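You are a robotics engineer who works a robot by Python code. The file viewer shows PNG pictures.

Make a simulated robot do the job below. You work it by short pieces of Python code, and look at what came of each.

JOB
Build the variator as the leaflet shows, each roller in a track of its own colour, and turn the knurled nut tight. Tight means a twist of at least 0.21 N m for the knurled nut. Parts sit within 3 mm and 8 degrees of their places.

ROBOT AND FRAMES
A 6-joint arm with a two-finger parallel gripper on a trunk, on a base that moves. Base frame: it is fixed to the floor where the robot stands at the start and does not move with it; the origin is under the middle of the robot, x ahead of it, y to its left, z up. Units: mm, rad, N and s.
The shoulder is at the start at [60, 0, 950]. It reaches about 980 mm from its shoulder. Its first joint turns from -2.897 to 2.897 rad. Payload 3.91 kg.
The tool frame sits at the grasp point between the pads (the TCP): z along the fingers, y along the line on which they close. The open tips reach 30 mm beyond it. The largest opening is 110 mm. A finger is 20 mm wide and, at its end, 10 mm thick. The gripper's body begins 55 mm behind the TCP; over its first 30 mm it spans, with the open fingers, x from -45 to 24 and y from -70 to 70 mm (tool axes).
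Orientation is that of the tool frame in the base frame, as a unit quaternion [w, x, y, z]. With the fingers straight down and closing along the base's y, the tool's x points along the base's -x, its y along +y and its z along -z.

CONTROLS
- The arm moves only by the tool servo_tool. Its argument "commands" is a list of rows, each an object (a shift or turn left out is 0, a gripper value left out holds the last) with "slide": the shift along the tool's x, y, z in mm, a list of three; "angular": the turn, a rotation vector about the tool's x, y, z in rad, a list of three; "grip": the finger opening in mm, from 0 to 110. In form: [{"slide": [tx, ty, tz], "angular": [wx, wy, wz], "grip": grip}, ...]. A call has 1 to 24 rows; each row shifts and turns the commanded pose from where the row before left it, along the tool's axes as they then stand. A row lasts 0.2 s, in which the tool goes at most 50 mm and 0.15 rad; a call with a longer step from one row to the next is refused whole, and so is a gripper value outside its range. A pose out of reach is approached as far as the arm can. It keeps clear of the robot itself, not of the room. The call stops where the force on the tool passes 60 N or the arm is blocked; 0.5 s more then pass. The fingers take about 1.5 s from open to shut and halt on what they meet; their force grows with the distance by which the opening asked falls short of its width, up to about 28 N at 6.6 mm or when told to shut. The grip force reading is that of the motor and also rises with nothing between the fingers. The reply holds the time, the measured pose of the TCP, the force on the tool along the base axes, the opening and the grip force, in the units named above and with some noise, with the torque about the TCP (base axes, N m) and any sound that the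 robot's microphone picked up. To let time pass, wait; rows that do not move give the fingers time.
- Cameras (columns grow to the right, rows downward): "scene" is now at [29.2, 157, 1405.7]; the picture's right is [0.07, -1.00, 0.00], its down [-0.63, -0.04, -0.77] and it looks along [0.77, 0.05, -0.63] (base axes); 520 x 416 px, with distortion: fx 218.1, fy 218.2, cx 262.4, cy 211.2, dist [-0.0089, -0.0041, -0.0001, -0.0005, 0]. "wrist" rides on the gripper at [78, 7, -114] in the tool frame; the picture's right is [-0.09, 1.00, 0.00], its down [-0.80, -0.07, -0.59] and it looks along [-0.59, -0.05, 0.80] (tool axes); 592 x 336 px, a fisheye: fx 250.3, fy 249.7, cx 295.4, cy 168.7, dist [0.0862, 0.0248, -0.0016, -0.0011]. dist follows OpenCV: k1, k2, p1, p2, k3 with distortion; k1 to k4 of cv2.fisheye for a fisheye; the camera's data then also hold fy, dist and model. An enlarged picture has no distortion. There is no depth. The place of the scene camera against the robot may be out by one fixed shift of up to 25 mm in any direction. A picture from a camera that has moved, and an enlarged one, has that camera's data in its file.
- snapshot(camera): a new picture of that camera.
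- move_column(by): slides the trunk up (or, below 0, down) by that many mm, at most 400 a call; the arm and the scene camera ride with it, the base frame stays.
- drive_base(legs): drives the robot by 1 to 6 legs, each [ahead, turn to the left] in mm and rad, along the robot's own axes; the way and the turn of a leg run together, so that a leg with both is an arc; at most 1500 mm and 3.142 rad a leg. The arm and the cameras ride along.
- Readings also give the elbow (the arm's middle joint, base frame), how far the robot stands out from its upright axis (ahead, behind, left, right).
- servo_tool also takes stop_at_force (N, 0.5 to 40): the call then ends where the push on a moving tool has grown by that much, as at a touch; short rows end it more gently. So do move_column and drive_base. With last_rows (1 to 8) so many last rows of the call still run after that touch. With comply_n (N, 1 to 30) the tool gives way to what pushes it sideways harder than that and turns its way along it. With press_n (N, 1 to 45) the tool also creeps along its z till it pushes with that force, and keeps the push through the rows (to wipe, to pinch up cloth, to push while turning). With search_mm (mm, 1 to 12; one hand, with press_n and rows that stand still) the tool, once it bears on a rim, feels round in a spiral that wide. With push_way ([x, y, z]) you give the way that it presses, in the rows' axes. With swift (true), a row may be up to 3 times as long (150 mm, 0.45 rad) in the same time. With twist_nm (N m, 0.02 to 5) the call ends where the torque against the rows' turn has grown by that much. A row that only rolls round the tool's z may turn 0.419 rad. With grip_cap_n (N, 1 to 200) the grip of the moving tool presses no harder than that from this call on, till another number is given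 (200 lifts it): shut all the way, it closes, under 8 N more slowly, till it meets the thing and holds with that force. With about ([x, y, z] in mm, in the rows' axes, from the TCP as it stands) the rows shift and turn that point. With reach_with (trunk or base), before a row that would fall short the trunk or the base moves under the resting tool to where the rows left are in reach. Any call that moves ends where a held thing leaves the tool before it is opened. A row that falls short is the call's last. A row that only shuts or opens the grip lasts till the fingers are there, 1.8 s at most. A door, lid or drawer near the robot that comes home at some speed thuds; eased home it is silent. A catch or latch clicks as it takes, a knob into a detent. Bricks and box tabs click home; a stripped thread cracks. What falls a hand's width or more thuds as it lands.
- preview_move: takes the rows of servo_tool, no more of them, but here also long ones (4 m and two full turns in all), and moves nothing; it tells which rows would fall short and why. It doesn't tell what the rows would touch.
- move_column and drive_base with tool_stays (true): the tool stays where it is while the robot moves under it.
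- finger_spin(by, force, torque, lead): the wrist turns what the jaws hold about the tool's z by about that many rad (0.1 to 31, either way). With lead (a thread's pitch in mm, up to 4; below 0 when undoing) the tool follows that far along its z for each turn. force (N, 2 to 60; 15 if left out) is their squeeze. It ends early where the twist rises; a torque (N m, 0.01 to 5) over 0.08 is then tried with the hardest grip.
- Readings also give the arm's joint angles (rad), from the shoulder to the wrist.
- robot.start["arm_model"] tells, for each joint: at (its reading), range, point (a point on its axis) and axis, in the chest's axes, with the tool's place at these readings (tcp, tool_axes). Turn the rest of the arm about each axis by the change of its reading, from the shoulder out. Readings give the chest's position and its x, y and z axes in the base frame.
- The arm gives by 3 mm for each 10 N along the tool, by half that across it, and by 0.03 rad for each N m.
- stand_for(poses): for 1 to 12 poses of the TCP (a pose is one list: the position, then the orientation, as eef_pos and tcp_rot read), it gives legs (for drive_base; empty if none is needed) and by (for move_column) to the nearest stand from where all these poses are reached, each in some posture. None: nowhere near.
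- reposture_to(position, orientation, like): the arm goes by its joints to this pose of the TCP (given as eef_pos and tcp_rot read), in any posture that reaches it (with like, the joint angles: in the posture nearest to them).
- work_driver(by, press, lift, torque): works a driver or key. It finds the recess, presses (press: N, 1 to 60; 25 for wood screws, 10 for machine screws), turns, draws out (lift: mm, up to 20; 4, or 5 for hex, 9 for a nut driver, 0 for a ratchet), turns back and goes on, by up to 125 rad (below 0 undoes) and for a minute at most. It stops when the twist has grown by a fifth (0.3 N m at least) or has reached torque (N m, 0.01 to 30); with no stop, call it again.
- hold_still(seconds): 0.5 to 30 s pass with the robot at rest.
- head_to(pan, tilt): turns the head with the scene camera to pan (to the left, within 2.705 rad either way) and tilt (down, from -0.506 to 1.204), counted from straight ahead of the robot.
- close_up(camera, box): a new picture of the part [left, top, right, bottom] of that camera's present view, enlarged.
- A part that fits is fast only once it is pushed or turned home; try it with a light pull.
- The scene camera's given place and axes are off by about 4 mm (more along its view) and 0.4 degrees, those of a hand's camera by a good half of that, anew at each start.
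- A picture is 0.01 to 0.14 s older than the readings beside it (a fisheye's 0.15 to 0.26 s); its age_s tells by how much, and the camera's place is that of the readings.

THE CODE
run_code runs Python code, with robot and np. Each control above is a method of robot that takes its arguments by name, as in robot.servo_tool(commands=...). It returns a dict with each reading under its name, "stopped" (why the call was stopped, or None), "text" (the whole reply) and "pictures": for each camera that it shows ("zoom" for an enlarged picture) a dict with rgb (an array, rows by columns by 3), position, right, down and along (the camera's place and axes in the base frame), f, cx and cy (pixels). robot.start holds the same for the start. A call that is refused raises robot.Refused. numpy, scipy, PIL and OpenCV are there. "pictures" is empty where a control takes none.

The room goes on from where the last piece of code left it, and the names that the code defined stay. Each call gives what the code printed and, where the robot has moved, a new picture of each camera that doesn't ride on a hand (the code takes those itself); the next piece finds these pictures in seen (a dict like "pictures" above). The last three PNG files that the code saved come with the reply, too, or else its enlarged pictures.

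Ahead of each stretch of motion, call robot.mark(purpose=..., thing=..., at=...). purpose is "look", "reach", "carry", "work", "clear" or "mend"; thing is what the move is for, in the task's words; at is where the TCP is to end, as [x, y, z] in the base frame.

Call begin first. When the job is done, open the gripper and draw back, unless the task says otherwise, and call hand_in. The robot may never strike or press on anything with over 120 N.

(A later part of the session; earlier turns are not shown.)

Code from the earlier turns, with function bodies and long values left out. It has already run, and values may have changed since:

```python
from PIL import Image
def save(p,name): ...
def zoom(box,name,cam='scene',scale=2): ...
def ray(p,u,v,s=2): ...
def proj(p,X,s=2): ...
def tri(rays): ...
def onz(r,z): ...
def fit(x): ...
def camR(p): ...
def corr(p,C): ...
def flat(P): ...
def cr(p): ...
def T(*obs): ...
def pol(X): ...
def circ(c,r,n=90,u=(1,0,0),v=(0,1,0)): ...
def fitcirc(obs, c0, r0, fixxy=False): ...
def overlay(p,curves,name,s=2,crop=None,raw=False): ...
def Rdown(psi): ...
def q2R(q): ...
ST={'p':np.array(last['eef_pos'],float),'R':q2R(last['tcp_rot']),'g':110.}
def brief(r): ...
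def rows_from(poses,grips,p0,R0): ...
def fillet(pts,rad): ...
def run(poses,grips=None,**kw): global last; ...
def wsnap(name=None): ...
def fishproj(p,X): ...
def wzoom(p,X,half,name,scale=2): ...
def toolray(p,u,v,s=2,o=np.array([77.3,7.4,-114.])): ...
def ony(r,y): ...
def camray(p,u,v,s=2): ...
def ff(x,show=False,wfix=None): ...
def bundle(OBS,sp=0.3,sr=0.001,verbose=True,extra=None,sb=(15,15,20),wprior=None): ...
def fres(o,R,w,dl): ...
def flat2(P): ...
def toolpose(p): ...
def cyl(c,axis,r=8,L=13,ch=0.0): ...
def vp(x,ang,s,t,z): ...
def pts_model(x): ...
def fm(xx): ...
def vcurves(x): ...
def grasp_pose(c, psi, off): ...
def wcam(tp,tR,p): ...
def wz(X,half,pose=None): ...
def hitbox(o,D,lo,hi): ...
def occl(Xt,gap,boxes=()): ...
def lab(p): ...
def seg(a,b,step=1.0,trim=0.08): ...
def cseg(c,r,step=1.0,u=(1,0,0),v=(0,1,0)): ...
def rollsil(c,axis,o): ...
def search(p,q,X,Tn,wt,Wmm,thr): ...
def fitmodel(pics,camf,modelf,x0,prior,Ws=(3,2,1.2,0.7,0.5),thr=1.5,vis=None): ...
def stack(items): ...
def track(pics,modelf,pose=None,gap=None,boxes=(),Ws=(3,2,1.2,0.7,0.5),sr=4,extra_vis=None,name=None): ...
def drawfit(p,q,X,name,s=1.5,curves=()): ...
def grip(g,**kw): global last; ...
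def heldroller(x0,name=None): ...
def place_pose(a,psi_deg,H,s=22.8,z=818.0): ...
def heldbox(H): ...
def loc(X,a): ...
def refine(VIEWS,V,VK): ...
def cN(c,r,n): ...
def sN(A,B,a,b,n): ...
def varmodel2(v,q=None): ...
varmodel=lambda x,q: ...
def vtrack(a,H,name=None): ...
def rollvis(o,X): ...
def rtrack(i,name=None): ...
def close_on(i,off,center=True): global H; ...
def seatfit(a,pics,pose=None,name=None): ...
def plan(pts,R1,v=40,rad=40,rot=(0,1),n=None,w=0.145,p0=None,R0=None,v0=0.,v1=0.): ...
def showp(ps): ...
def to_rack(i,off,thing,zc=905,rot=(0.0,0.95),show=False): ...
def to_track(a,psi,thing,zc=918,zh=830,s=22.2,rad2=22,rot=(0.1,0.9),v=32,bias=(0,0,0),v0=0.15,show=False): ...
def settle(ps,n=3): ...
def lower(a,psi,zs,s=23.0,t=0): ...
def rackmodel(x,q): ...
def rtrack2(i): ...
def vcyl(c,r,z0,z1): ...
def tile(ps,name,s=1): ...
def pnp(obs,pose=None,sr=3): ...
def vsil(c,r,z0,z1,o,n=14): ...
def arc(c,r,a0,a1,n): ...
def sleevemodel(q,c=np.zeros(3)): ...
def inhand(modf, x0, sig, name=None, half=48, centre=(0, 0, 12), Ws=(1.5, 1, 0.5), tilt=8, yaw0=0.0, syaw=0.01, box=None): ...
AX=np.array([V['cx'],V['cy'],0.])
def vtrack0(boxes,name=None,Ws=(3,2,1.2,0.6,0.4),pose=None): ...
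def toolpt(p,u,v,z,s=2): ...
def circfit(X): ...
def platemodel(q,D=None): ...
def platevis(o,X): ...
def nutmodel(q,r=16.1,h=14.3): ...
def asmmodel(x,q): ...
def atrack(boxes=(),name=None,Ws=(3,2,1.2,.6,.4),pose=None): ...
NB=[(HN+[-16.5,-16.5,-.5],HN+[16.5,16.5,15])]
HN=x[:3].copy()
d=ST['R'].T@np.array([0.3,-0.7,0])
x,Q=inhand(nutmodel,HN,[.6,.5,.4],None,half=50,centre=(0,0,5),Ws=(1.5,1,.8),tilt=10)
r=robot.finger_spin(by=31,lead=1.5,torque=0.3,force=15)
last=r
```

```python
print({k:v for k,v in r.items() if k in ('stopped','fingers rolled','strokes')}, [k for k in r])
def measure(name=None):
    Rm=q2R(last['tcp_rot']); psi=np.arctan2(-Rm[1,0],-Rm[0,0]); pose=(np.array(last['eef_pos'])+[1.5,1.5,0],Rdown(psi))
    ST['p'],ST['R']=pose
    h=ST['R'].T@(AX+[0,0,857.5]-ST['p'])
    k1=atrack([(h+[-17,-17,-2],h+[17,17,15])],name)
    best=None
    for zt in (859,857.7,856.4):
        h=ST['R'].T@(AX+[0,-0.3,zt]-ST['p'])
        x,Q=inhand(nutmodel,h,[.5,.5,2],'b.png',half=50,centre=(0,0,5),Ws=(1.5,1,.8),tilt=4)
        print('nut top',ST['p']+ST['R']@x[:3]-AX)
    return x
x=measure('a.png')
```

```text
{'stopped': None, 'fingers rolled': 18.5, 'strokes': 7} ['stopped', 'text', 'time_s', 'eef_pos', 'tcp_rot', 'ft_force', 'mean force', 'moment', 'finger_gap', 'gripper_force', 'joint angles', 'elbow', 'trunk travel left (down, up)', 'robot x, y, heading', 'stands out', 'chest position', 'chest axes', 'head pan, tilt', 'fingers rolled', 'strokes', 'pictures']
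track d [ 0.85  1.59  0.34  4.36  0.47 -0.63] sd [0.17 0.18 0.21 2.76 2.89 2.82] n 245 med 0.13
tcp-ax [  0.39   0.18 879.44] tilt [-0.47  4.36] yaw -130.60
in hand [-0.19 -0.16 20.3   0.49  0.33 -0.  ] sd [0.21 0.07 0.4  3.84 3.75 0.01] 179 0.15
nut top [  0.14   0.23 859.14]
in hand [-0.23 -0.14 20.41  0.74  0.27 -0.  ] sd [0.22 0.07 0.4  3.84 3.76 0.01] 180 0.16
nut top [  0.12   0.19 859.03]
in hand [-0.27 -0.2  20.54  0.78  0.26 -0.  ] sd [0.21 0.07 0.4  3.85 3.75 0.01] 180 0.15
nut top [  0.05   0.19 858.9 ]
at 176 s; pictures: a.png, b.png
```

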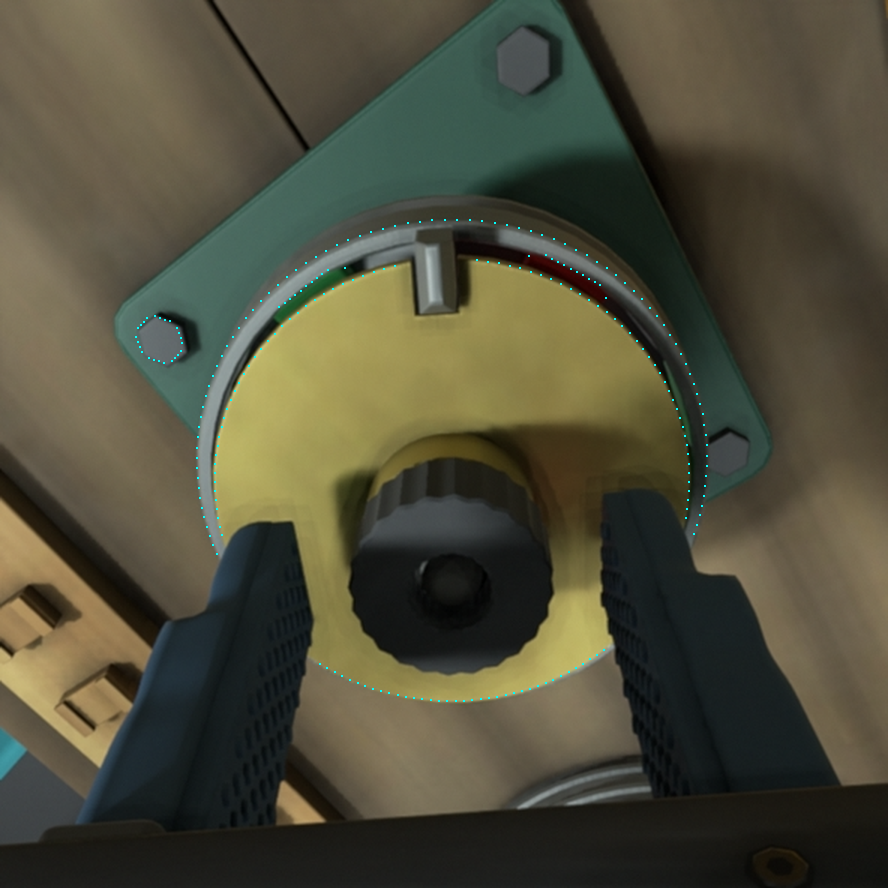

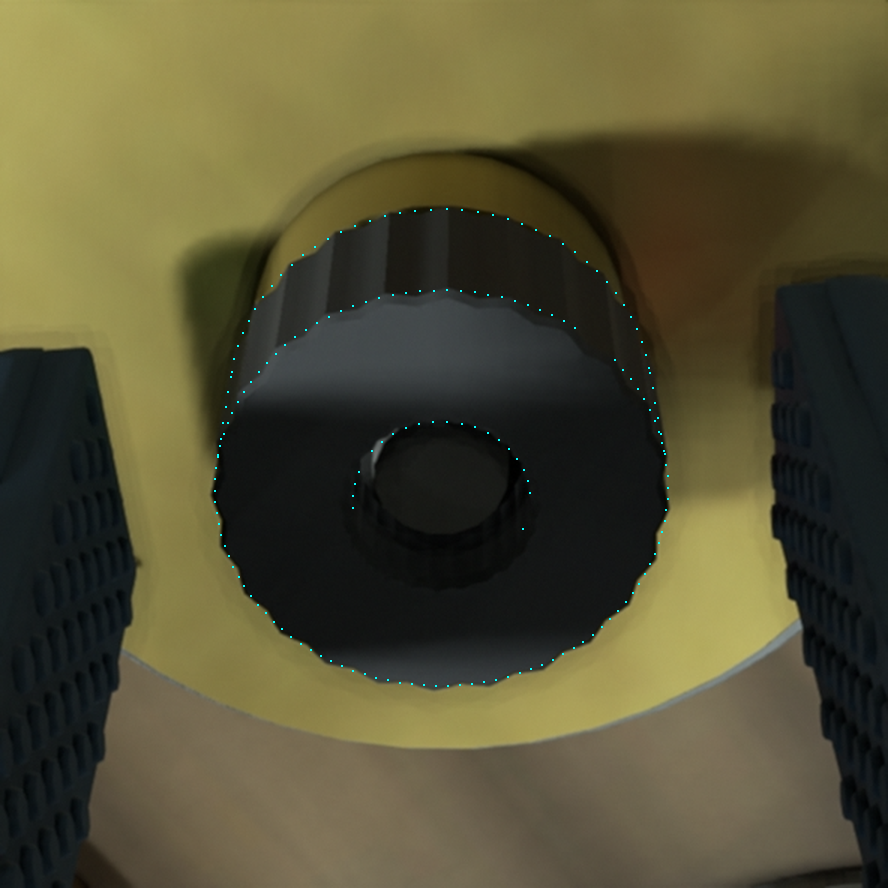

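```python
r=robot.finger_spin(by=20,lead=1.5,torque=0.3,force=15); last=r
print('\n'.join(l for l in r['text'].split('\n') if not l.startswith(('chest','head','stands','trunk','robot x','elbow'))))
zz=zoom([238,206,274,235],'c.png',scale=1.5)
x=measure()
```

```text
time_s: 221.7
eef_pos: [854.3, 496.0, 875.9]
tcp_rot: [-0.001, 0.049, 0.999, 0.002]
ft_force: [0.0, 0.6, 0.4]
mean force: [-0.16, 0.19, 0.25]
moment: [0.0, 0.01, -0.01]
finger_gap: 48.0
gripper_force: 0.2
joint angles: [-0.37, 0.668, 0.0, 1.443, 0.005, 1.026, 0.476]
fingers rolled: 7.156
strokes: 5
stopped: the twist at the wrist rose to the torque asked for
c.png 14.41 times; it has an f, cx and cy of its own 3143.3 351.8 74.5 (417, 520, 3)
track d [-0.24  0.22  0.35  7.12 -1.3   0.82] sd [0.14 0.16 0.18 2.4  2.17 2.16] n 265 med 0.12
tcp-ax [ -0.4   -0.19 876.25] tilt [1.29 7.12] yaw -5.57
in hand [-0.14 -0.14 19.17 -0.36  0.55 -0.  ] sd [0.21 0.07 0.38 3.81 3.73 0.01] 201 0.15
nut top [ -0.26  -0.2  857.07]
in hand [-0.18 -0.12 19.24 -0.26  0.41 -0.  ] sd [0.21 0.07 0.39 3.81 3.74 0.01] 201 0.15
nut top [ -0.21  -0.18 857.  ]
in hand [-0.22 -0.1  19.31 -0.28  0.39 -0.  ] sd [0.21 0.07 0.38 3.81 3.74 0.01] 201 0.15
nut top [ -0.17  -0.17 856.94]
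at 222 s; pictures: scene, c.png, b.png
```

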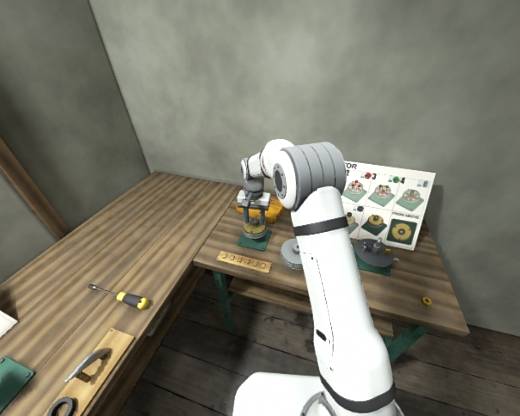

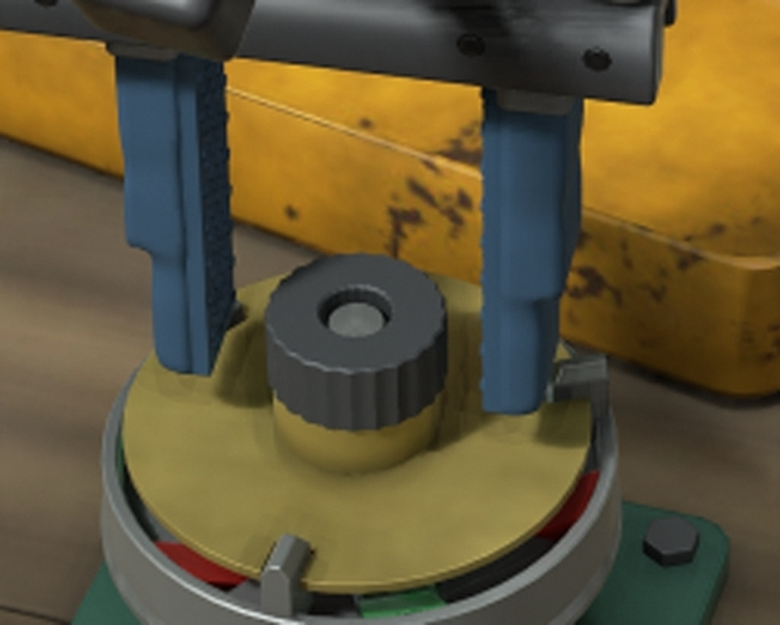

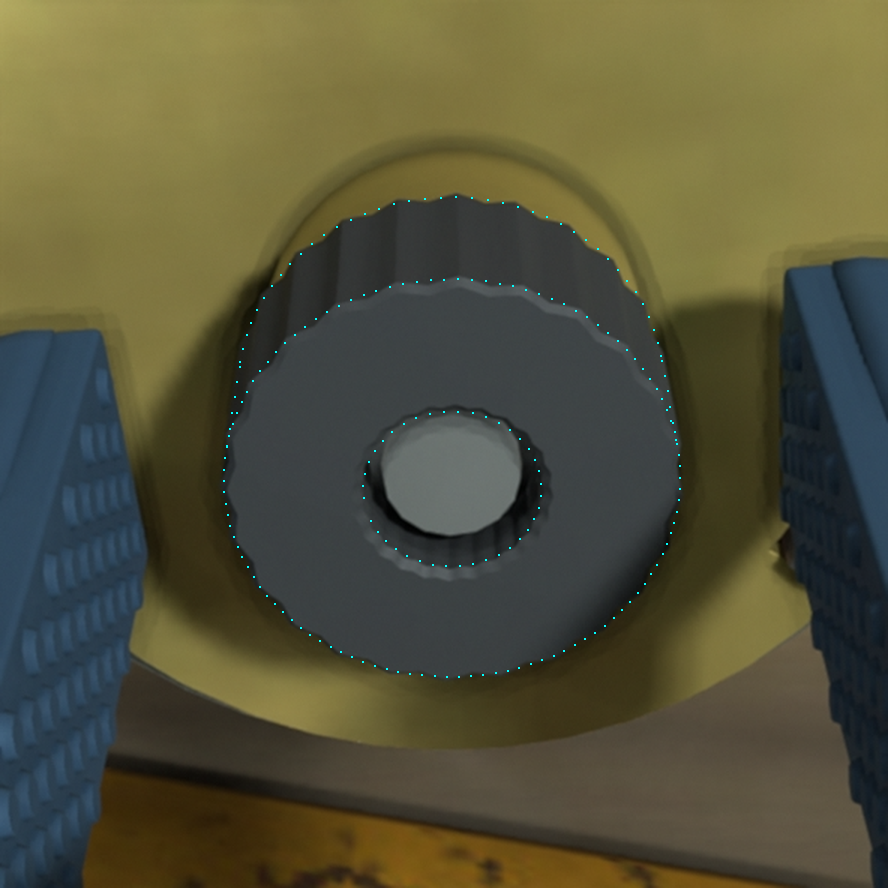

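```python
p0=ST['p']; end=p0+[-70,-60,120]
robot.mark(purpose='clear',thing='knurled nut',at=end.tolist())
ps=plan([p0+[0,0,70],end],ST['R'],v=36,rad=40)
run(settle(ps,2),[None]*2+[70]*len(ps))
zz=zoom([238,208,274,237],'a.png',scale=1.6)
zb=zoom([200,150,450,320],'b.png',scale=2)
k1=wz(AX+[0,0,835],62); Image.fromarray(np.asarray(k1['rgb']).astype(np.uint8)).resize((888,888),Image.LANCZOS).save('c.png')
```

```text
{'time_s': 223.9, 'stopped': None, 'eef_pos': [785.2, 435.3, 995.6], 'tcp_rot': [-0.002, 0.049, 0.999, 0.002], 'ft_force': [0.4, -0.4, 0.5], 'moment': [0.0, 0.03, 0.04], 'finger_gap': 69.9, 'gripper_force': 0.0}
  >> ['mean force: [0.05, -0.19, -0.32]', "joints allow a turn about the tool's z of: [2.443, -3.316]"]
  rows 9 meas-cmd [-0.36 -2.42 -0.65] [-2.93  5.1  -0.8 ]
a.png 14.41 times; it has an f, cx and cy of its own 3143.3 351.8 45.9 (417, 520, 3)
b.png 2.06 times; it has an f, cx and cy of its own 448.3 128.5 158.7 (417, 520, 3)
at 224 s; pictures: scene, a.png, b.png, c.png
```

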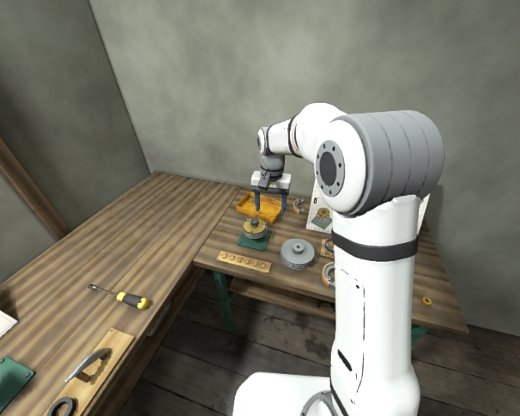

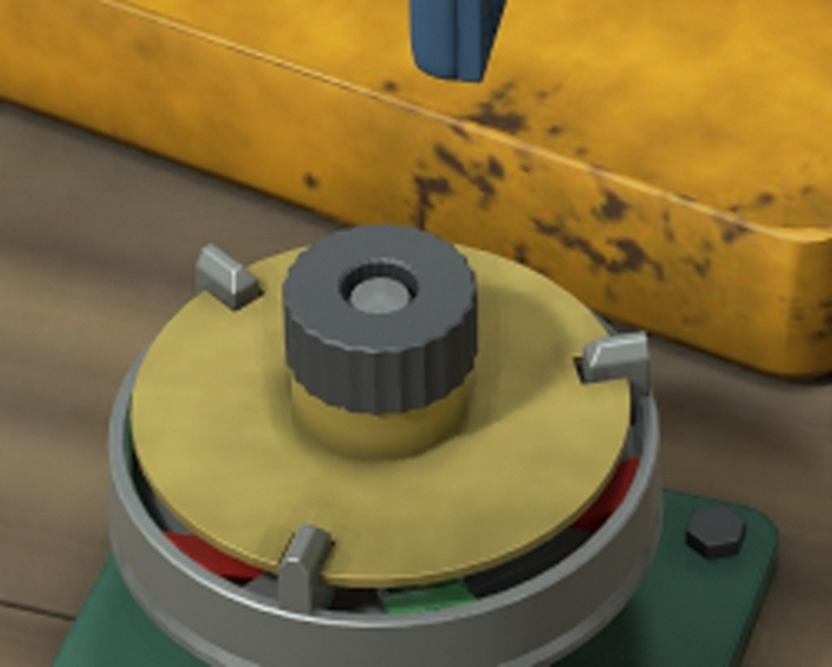

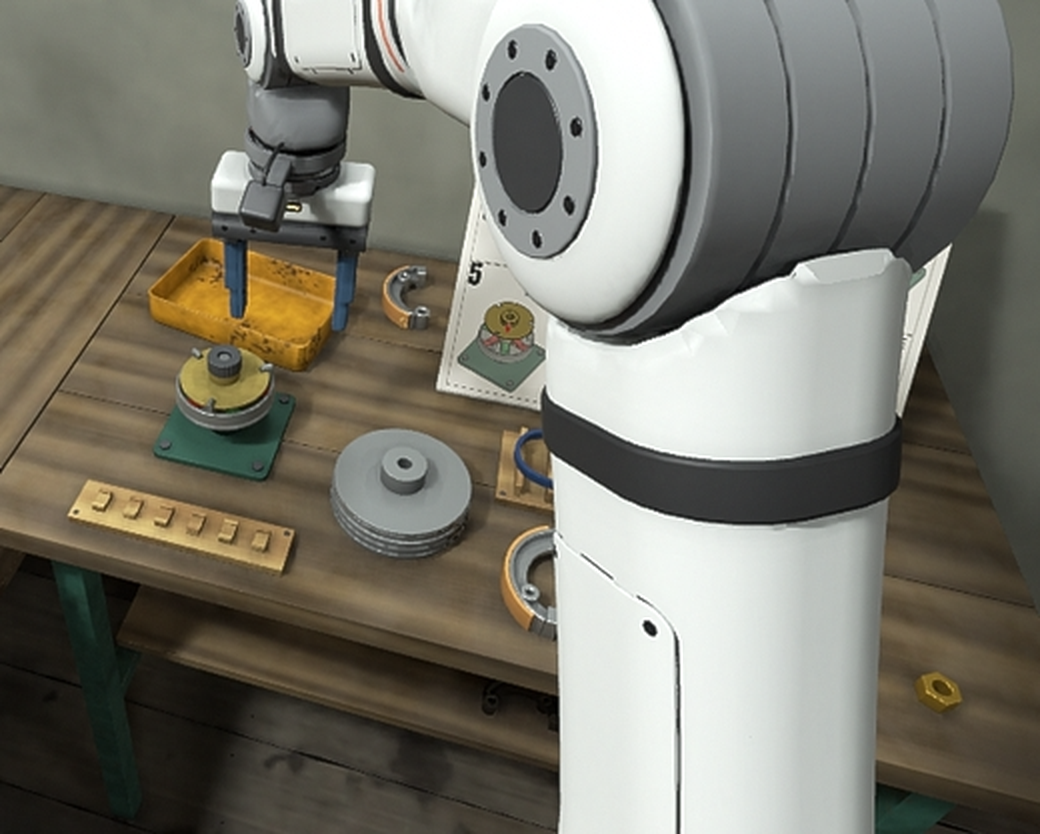

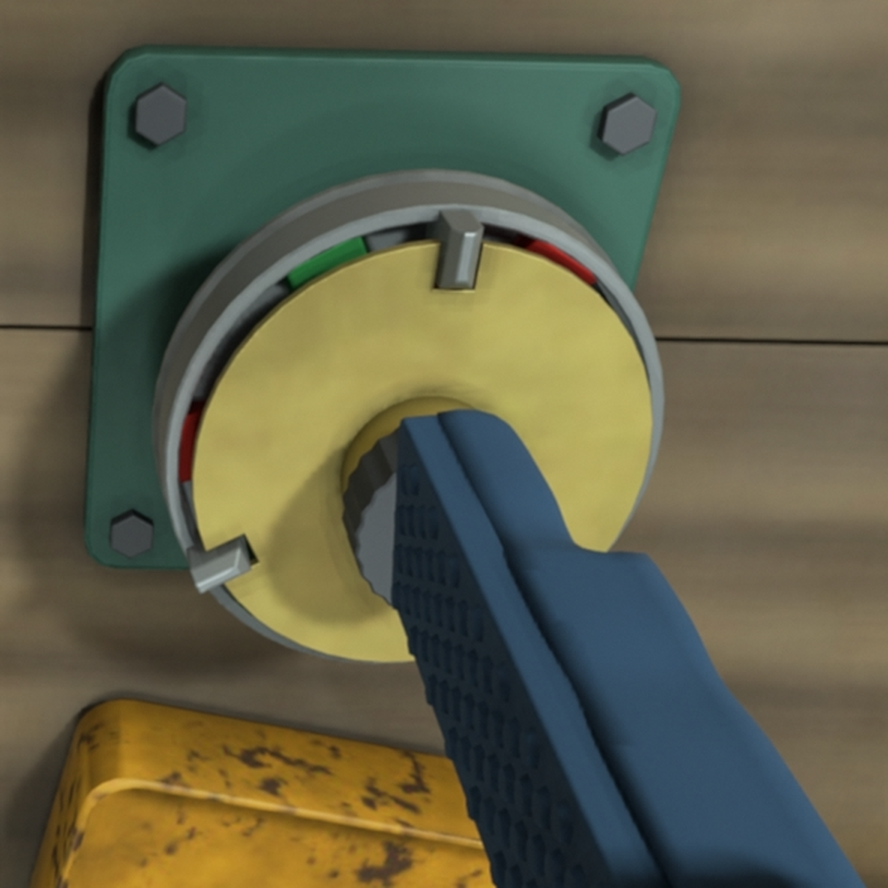

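Request:
hand_in()

```text
Handed in.
```

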